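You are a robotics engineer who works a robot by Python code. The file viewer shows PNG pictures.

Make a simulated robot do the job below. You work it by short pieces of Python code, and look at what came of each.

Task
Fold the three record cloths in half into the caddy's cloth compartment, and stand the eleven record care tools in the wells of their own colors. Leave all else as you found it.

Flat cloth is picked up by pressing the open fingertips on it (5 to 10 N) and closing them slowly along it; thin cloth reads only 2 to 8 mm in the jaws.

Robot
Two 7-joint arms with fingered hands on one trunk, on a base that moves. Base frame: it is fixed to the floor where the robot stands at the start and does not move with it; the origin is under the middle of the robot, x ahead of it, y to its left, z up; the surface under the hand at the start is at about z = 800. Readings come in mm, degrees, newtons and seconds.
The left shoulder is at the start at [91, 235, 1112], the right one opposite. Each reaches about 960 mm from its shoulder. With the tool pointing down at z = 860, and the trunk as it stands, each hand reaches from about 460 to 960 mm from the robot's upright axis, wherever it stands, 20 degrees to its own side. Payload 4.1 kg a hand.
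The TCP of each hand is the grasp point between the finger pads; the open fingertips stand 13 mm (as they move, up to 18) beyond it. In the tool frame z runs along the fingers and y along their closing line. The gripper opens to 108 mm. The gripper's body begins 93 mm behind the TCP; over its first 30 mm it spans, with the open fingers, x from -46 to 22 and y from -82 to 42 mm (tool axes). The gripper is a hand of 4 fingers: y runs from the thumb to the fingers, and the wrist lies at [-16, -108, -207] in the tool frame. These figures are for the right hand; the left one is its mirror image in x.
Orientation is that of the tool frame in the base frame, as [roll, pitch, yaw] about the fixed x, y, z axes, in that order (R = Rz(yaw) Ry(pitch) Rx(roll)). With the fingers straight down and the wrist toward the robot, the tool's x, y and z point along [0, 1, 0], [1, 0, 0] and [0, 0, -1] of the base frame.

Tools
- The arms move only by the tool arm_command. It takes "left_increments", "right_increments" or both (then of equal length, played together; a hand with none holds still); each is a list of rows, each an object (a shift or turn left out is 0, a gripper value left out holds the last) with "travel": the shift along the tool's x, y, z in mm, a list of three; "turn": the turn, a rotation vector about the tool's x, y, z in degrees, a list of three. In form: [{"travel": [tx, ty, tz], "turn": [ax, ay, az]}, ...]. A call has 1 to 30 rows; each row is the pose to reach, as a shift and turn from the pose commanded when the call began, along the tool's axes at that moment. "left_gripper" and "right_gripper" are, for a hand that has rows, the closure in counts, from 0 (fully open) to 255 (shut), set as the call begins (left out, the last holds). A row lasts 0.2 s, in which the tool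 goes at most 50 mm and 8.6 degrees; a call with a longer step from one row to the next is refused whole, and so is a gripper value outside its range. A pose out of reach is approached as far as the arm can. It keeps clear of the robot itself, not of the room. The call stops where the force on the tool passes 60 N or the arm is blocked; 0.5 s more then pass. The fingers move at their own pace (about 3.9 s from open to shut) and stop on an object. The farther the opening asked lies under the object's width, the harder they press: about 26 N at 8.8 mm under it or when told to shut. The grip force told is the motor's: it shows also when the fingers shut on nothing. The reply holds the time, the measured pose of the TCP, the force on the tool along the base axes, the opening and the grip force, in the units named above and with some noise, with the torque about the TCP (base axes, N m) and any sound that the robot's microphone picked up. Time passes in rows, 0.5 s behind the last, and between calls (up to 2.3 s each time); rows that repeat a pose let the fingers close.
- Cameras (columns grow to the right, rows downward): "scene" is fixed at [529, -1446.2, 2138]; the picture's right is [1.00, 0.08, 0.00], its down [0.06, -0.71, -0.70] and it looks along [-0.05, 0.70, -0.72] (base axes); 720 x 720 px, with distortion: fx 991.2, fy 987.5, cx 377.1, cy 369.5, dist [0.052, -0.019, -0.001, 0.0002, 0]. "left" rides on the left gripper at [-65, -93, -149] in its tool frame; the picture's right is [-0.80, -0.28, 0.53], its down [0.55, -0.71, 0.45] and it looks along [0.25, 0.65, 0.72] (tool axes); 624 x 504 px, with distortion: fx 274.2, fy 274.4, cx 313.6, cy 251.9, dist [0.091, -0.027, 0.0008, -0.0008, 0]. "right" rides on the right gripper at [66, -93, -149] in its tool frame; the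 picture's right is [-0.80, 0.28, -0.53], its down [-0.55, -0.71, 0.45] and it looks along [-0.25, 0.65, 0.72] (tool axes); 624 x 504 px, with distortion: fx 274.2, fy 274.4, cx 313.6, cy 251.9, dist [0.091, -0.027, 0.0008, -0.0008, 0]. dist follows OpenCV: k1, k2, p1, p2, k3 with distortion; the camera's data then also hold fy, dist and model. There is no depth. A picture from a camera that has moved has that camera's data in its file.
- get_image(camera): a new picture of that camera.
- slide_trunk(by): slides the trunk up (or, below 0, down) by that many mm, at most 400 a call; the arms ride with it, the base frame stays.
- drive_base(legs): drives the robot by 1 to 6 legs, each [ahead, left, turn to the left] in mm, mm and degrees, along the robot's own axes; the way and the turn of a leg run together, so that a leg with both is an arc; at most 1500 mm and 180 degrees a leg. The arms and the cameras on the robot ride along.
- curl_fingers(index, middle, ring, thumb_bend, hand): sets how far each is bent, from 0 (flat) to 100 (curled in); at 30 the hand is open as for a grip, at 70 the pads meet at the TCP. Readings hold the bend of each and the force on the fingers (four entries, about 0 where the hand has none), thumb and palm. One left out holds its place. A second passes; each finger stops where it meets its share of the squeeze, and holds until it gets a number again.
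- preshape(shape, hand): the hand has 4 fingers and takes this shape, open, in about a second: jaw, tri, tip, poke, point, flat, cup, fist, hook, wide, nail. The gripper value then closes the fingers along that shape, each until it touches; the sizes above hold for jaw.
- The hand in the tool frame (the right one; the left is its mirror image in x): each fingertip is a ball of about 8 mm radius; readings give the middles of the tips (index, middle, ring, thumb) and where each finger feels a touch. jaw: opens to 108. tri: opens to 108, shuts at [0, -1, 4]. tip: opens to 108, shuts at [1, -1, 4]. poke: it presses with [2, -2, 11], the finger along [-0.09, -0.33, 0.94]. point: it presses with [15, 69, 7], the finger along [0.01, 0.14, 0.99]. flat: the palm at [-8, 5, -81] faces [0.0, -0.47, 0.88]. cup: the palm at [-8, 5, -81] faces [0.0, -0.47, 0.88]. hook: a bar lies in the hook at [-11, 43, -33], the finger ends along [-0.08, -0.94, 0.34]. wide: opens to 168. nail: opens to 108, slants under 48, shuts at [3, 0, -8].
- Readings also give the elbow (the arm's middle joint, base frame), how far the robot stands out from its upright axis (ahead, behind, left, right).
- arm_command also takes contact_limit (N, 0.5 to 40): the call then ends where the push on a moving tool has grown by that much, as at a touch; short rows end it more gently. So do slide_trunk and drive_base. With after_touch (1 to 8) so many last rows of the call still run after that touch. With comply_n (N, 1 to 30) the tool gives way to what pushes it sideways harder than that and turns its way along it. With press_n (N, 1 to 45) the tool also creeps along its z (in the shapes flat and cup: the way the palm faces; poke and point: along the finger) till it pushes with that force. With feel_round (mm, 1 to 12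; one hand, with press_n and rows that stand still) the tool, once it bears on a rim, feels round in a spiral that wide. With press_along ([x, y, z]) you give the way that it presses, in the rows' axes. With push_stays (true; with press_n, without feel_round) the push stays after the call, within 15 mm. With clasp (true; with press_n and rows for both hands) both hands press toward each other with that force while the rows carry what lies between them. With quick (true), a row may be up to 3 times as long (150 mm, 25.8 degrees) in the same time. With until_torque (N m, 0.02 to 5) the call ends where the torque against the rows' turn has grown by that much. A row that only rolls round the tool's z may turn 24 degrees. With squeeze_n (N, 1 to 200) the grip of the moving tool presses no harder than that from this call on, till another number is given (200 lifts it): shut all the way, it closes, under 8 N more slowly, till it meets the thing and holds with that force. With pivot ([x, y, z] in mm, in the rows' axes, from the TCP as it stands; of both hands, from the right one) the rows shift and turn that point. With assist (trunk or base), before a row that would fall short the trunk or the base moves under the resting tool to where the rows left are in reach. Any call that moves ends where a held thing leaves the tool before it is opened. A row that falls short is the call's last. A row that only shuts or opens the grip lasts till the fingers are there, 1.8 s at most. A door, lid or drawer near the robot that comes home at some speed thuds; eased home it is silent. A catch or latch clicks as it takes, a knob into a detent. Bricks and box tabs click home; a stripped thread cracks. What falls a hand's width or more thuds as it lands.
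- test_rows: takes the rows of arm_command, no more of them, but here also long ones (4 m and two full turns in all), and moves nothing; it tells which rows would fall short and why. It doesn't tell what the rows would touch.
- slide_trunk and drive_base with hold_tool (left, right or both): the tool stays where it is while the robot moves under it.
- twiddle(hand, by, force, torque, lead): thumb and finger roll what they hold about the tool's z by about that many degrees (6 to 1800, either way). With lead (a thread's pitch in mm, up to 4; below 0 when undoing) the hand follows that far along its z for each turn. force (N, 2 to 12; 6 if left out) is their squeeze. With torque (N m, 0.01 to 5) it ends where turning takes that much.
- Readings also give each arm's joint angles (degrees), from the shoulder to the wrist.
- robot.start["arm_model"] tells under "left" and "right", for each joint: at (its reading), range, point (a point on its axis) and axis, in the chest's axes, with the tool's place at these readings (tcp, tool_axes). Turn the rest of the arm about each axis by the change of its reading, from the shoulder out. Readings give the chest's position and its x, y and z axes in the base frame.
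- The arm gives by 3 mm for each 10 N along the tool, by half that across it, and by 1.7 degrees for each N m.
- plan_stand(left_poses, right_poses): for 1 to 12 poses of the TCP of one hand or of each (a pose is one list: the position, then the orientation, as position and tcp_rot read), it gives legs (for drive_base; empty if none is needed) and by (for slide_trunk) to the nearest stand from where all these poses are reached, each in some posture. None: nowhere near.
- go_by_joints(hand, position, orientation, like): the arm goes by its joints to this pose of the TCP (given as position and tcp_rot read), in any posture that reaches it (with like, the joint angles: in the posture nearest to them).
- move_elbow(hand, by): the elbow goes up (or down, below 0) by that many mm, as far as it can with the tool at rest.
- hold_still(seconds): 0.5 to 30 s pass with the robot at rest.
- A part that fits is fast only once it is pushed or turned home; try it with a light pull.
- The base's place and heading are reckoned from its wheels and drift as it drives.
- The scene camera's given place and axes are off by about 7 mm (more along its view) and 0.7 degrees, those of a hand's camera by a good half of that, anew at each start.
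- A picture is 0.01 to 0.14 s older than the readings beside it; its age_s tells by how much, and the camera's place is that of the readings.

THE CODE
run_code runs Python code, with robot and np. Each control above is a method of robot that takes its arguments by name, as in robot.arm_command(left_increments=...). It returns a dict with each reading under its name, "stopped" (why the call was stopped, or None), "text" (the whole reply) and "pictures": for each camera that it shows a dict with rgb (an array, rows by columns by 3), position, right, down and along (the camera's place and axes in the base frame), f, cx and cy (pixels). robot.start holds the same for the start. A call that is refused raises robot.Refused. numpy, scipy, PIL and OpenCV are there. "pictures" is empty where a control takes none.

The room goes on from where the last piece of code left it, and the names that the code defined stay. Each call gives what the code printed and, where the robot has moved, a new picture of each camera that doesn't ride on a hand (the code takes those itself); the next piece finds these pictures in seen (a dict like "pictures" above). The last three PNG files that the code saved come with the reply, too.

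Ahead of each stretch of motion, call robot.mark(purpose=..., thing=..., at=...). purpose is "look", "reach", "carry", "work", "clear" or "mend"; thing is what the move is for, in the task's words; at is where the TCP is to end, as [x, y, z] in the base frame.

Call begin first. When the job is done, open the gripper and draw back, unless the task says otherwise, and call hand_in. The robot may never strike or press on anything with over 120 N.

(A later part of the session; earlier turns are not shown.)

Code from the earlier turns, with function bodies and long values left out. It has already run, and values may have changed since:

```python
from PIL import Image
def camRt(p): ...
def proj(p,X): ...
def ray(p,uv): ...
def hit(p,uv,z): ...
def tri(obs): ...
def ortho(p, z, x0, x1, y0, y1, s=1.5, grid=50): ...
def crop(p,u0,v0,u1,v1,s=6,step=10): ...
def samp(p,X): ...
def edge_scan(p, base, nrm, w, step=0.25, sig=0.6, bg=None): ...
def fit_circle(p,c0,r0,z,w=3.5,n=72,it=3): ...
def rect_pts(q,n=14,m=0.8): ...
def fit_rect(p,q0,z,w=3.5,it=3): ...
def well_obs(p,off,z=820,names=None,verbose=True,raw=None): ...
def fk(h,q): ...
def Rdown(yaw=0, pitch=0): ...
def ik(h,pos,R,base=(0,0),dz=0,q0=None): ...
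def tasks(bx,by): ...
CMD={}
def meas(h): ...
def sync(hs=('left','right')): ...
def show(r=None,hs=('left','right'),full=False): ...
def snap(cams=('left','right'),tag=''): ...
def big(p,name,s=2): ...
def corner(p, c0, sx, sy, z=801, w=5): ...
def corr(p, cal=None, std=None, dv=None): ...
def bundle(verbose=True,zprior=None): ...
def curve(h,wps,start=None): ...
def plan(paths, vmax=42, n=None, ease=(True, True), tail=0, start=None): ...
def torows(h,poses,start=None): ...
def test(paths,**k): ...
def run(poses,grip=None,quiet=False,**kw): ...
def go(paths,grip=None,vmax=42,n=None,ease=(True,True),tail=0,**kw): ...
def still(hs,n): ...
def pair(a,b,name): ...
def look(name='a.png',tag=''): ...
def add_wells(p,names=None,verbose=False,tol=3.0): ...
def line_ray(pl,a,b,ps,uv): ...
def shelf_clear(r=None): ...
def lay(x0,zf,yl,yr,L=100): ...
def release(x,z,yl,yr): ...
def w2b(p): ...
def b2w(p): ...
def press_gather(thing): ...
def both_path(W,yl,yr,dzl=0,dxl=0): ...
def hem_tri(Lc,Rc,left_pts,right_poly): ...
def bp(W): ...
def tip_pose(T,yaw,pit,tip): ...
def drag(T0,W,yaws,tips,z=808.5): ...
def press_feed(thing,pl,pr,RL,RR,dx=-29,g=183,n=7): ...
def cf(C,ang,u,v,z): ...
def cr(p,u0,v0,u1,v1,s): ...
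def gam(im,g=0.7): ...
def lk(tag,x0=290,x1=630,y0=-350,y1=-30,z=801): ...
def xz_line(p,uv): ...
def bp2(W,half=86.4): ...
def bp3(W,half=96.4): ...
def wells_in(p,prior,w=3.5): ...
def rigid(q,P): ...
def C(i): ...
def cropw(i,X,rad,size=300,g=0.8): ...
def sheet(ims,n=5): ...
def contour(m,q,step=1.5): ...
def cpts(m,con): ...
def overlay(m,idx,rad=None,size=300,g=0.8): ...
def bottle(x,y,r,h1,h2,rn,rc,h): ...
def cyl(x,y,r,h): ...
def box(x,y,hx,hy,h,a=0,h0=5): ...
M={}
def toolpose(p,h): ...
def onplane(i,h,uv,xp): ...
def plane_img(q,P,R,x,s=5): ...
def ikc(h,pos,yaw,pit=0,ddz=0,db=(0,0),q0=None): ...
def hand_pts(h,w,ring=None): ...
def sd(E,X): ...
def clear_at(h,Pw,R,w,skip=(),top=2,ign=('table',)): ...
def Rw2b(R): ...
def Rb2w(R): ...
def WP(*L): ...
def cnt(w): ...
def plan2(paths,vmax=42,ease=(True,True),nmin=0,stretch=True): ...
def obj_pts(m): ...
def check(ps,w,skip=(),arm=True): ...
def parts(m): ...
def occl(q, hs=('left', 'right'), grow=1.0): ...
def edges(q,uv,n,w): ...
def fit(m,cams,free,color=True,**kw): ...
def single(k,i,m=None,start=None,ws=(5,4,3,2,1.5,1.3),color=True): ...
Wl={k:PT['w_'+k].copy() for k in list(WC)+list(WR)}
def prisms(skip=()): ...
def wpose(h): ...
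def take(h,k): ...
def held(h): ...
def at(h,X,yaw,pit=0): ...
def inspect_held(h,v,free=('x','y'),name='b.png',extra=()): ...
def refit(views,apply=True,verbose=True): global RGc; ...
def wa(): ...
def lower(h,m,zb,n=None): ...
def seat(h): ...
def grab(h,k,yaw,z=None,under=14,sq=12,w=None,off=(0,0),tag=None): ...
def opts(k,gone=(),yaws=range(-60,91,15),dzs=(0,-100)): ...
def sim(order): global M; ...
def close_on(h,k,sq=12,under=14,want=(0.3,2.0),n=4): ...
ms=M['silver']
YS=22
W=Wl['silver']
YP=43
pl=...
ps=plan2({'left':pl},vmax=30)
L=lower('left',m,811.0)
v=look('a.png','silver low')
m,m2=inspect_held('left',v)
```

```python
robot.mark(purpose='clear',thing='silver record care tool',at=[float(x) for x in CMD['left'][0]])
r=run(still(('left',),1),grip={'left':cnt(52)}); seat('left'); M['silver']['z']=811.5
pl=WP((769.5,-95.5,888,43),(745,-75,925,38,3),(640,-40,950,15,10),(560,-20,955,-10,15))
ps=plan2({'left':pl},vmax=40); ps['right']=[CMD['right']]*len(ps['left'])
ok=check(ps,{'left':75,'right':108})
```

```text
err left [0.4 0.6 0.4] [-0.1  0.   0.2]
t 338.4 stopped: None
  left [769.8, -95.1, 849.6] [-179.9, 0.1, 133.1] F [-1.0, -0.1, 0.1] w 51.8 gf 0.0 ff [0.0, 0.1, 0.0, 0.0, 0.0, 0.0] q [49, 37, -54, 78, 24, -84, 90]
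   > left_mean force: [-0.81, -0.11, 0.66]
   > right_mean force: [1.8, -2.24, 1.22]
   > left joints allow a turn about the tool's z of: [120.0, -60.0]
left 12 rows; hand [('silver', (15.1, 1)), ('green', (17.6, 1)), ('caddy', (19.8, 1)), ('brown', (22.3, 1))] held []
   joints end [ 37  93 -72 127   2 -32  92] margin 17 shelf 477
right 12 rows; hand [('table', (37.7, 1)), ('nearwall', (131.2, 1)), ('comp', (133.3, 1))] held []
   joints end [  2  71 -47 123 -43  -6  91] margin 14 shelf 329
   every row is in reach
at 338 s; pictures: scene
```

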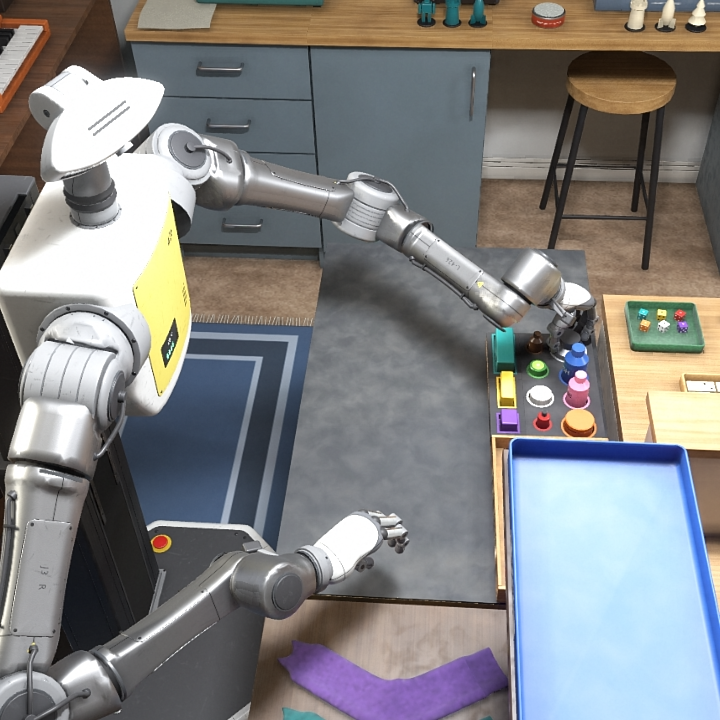

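```python
robot.mark(purpose='clear',thing='caddy',at=[float(x) for x in ps['left'][-1][0]])
r=run(ps,grip={'left':0,'right':0})
v=look('a.png','final')
S=Image.fromarray(v['scene']['rgb']).crop((470,310,630,470)).resize((960,960),Image.LANCZOS); S.save('b.png')
Image.fromarray(v['left']['rgb']).resize((1248,1008),Image.LANCZOS).save('c.png')
```

```text
err left [0.  1.3 0.3] [-0.1  0.1 -0.2]
  err right [-0.2 -0.2 -0.4] [-0.1  0.1 -0. ]
t 341.2 stopped: None
  left [560.3, -17.2, 955.3] [165.1, 0.1, 79.7] F [0.7, 0.3, -1.0] w 106.4 gf 0.0 ff [0.0, 0.0, 0.0, 0.0, 0.1, 0.1] q [13, 85, -41, 129, 15, -38, 71]
  right [448.3, -597.5, 879.0] [149.9, 0.3, 135.0] F [1.8, -2.7, 0.6] w 104.8 gf 0.1 ff [0.1, 0.0, 0.1, 0.0, 0.0, 0.0] q [-8, 63, -37, 134, 12, -16, 29]
   > left joints allow a turn about the tool's z of: [30.0, -110.0]
   > right joints allow a turn about the tool's z of: [110.0, -280.0]
at 341 s; pictures: scene, a.png, b.png, c.png
```

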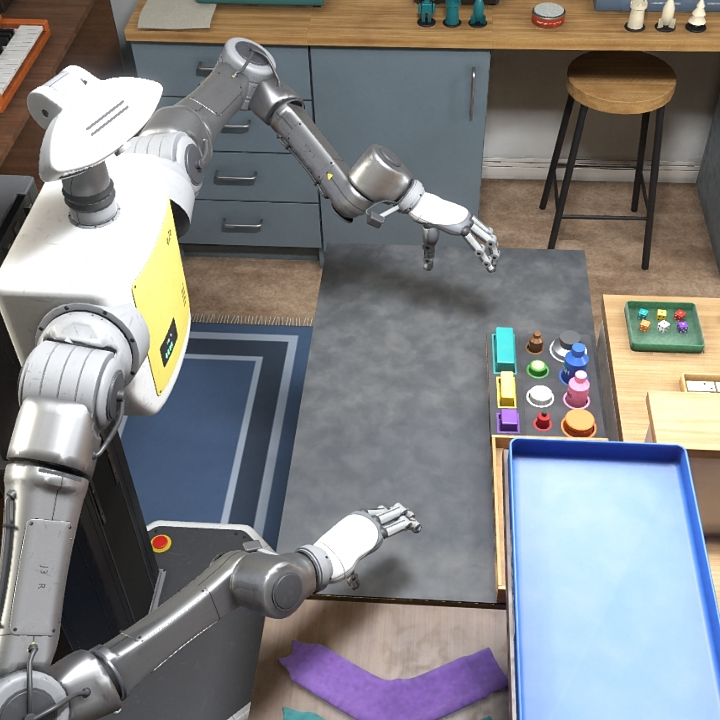

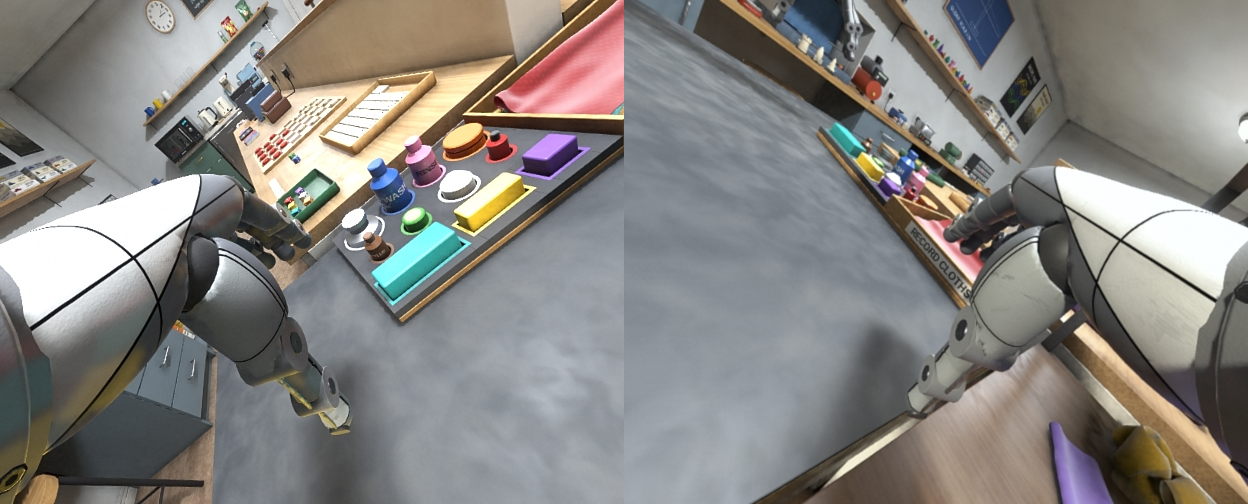

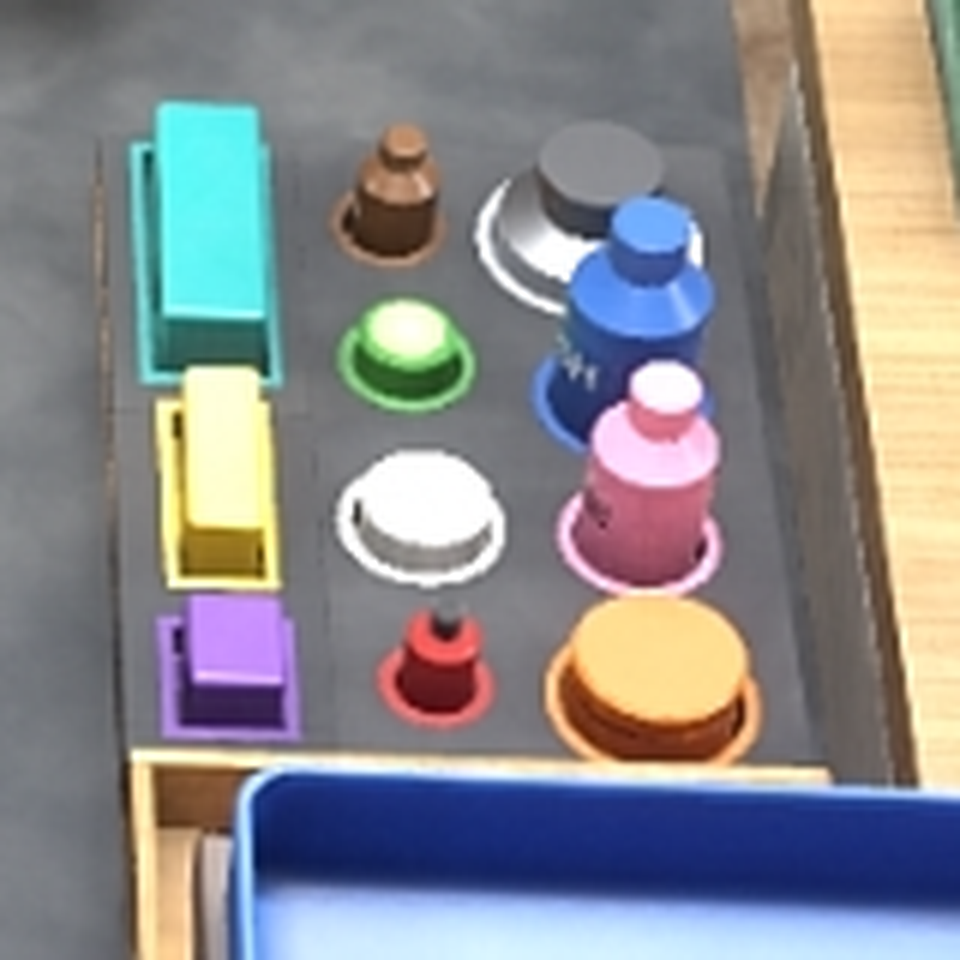

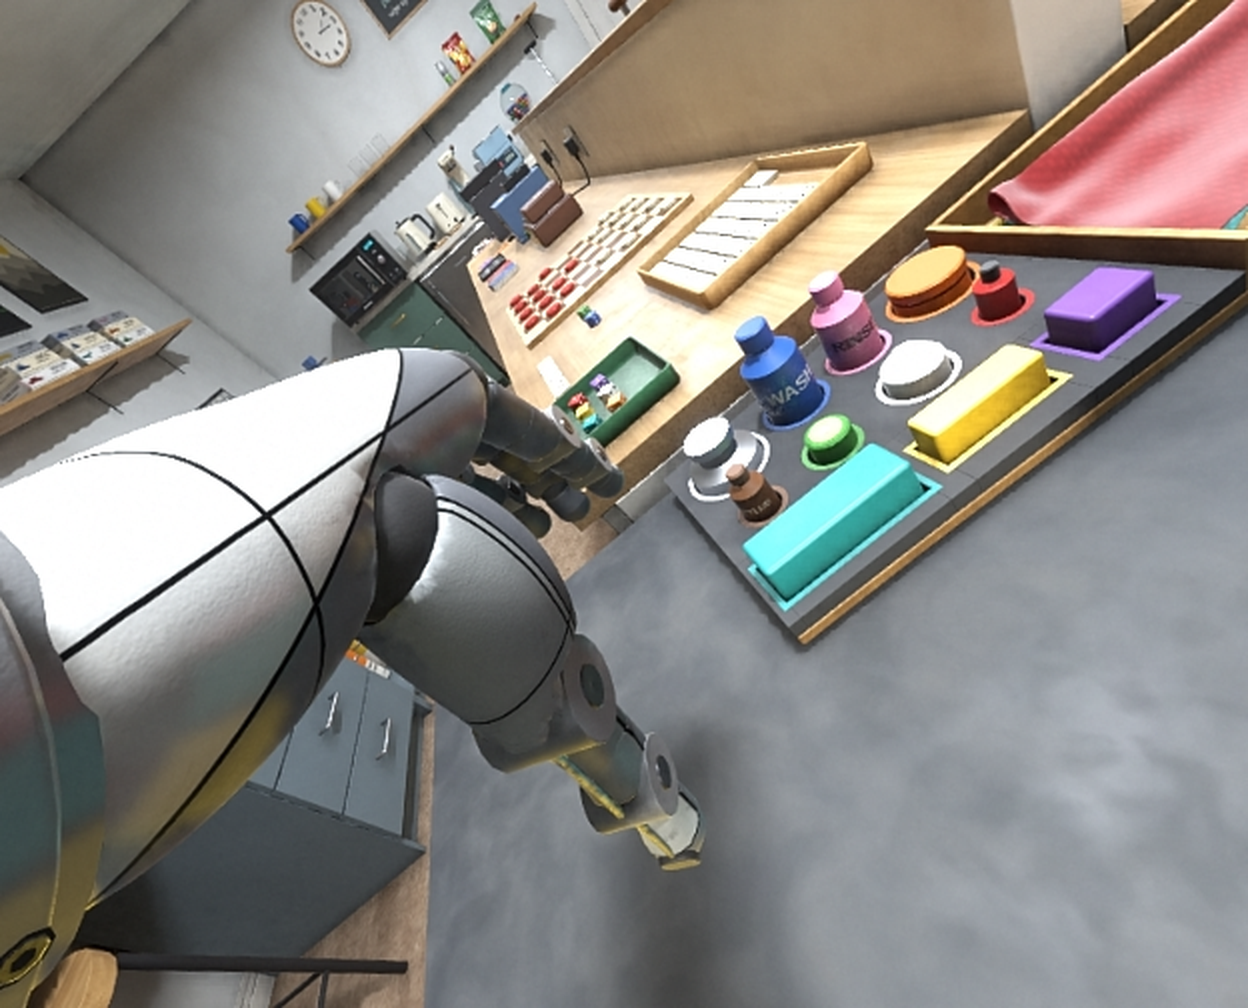

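```python
ims=[]
for k in ['teal','yellow','purple','brown','green','white','red','silver','blue','pink','orange']:
    t=dict(M[k]); t['z']=811.5
    ims+=overlay(t,[v['left']['i'],v['scene']['i']],size=260)
sheet(ims,6).save('b.png')
```

```text
at 341 s; pictures: b.png
```

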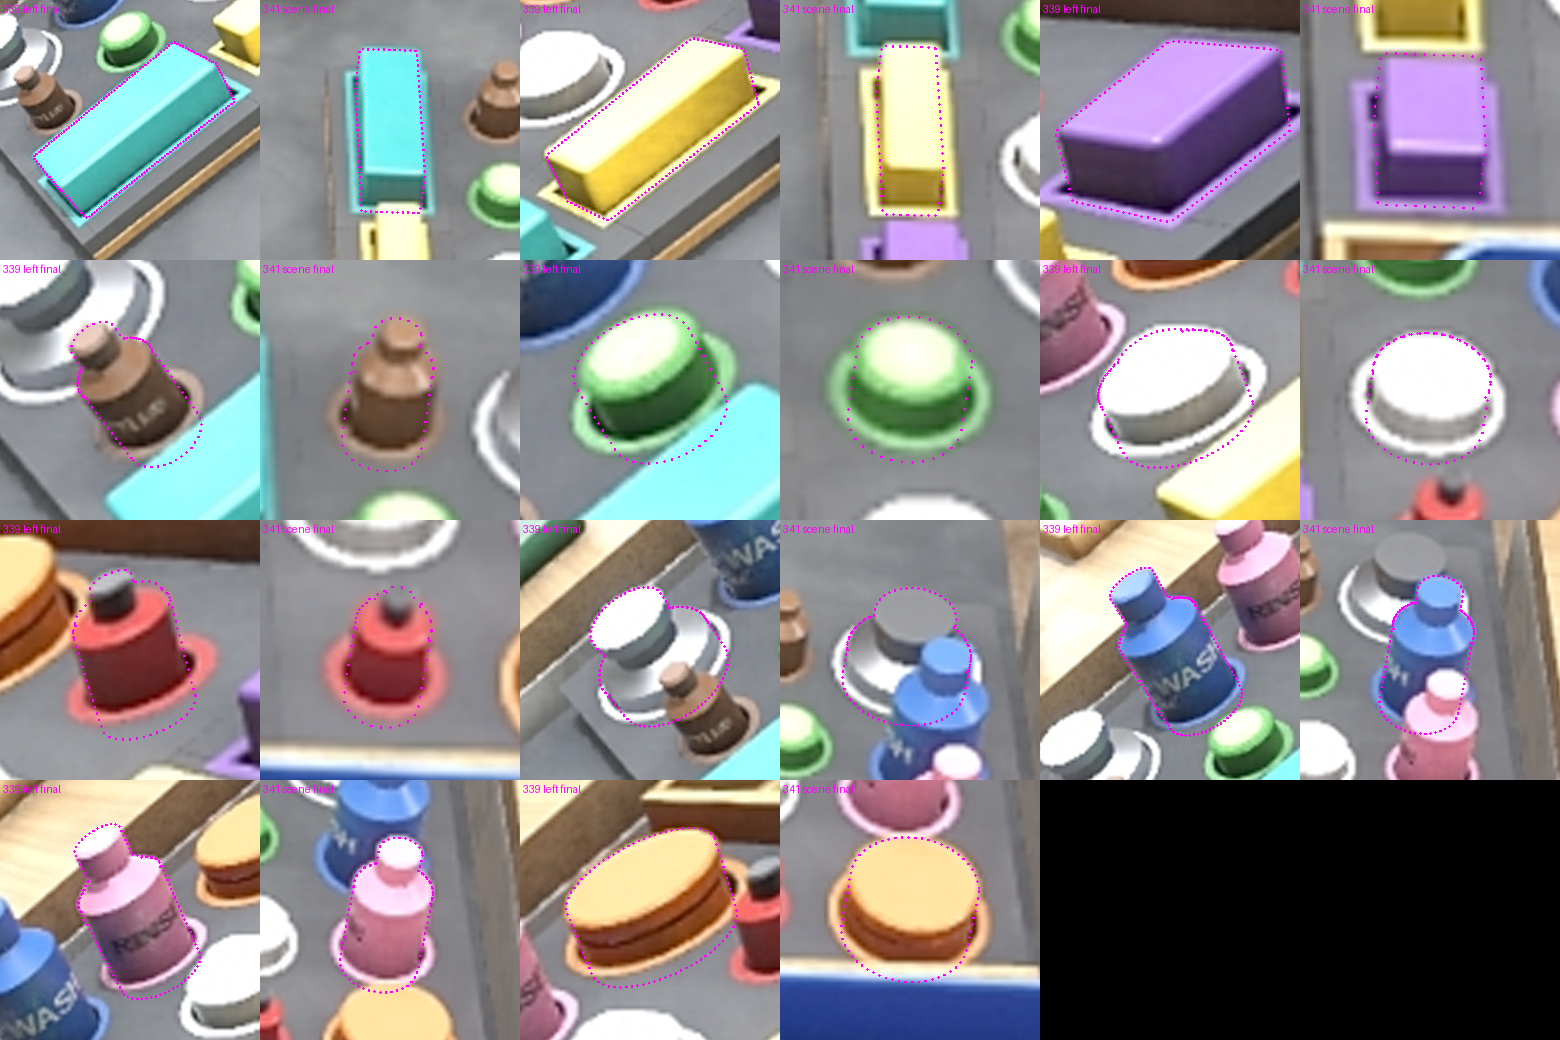

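Request:
hand_in()

```text
Handed in.
```

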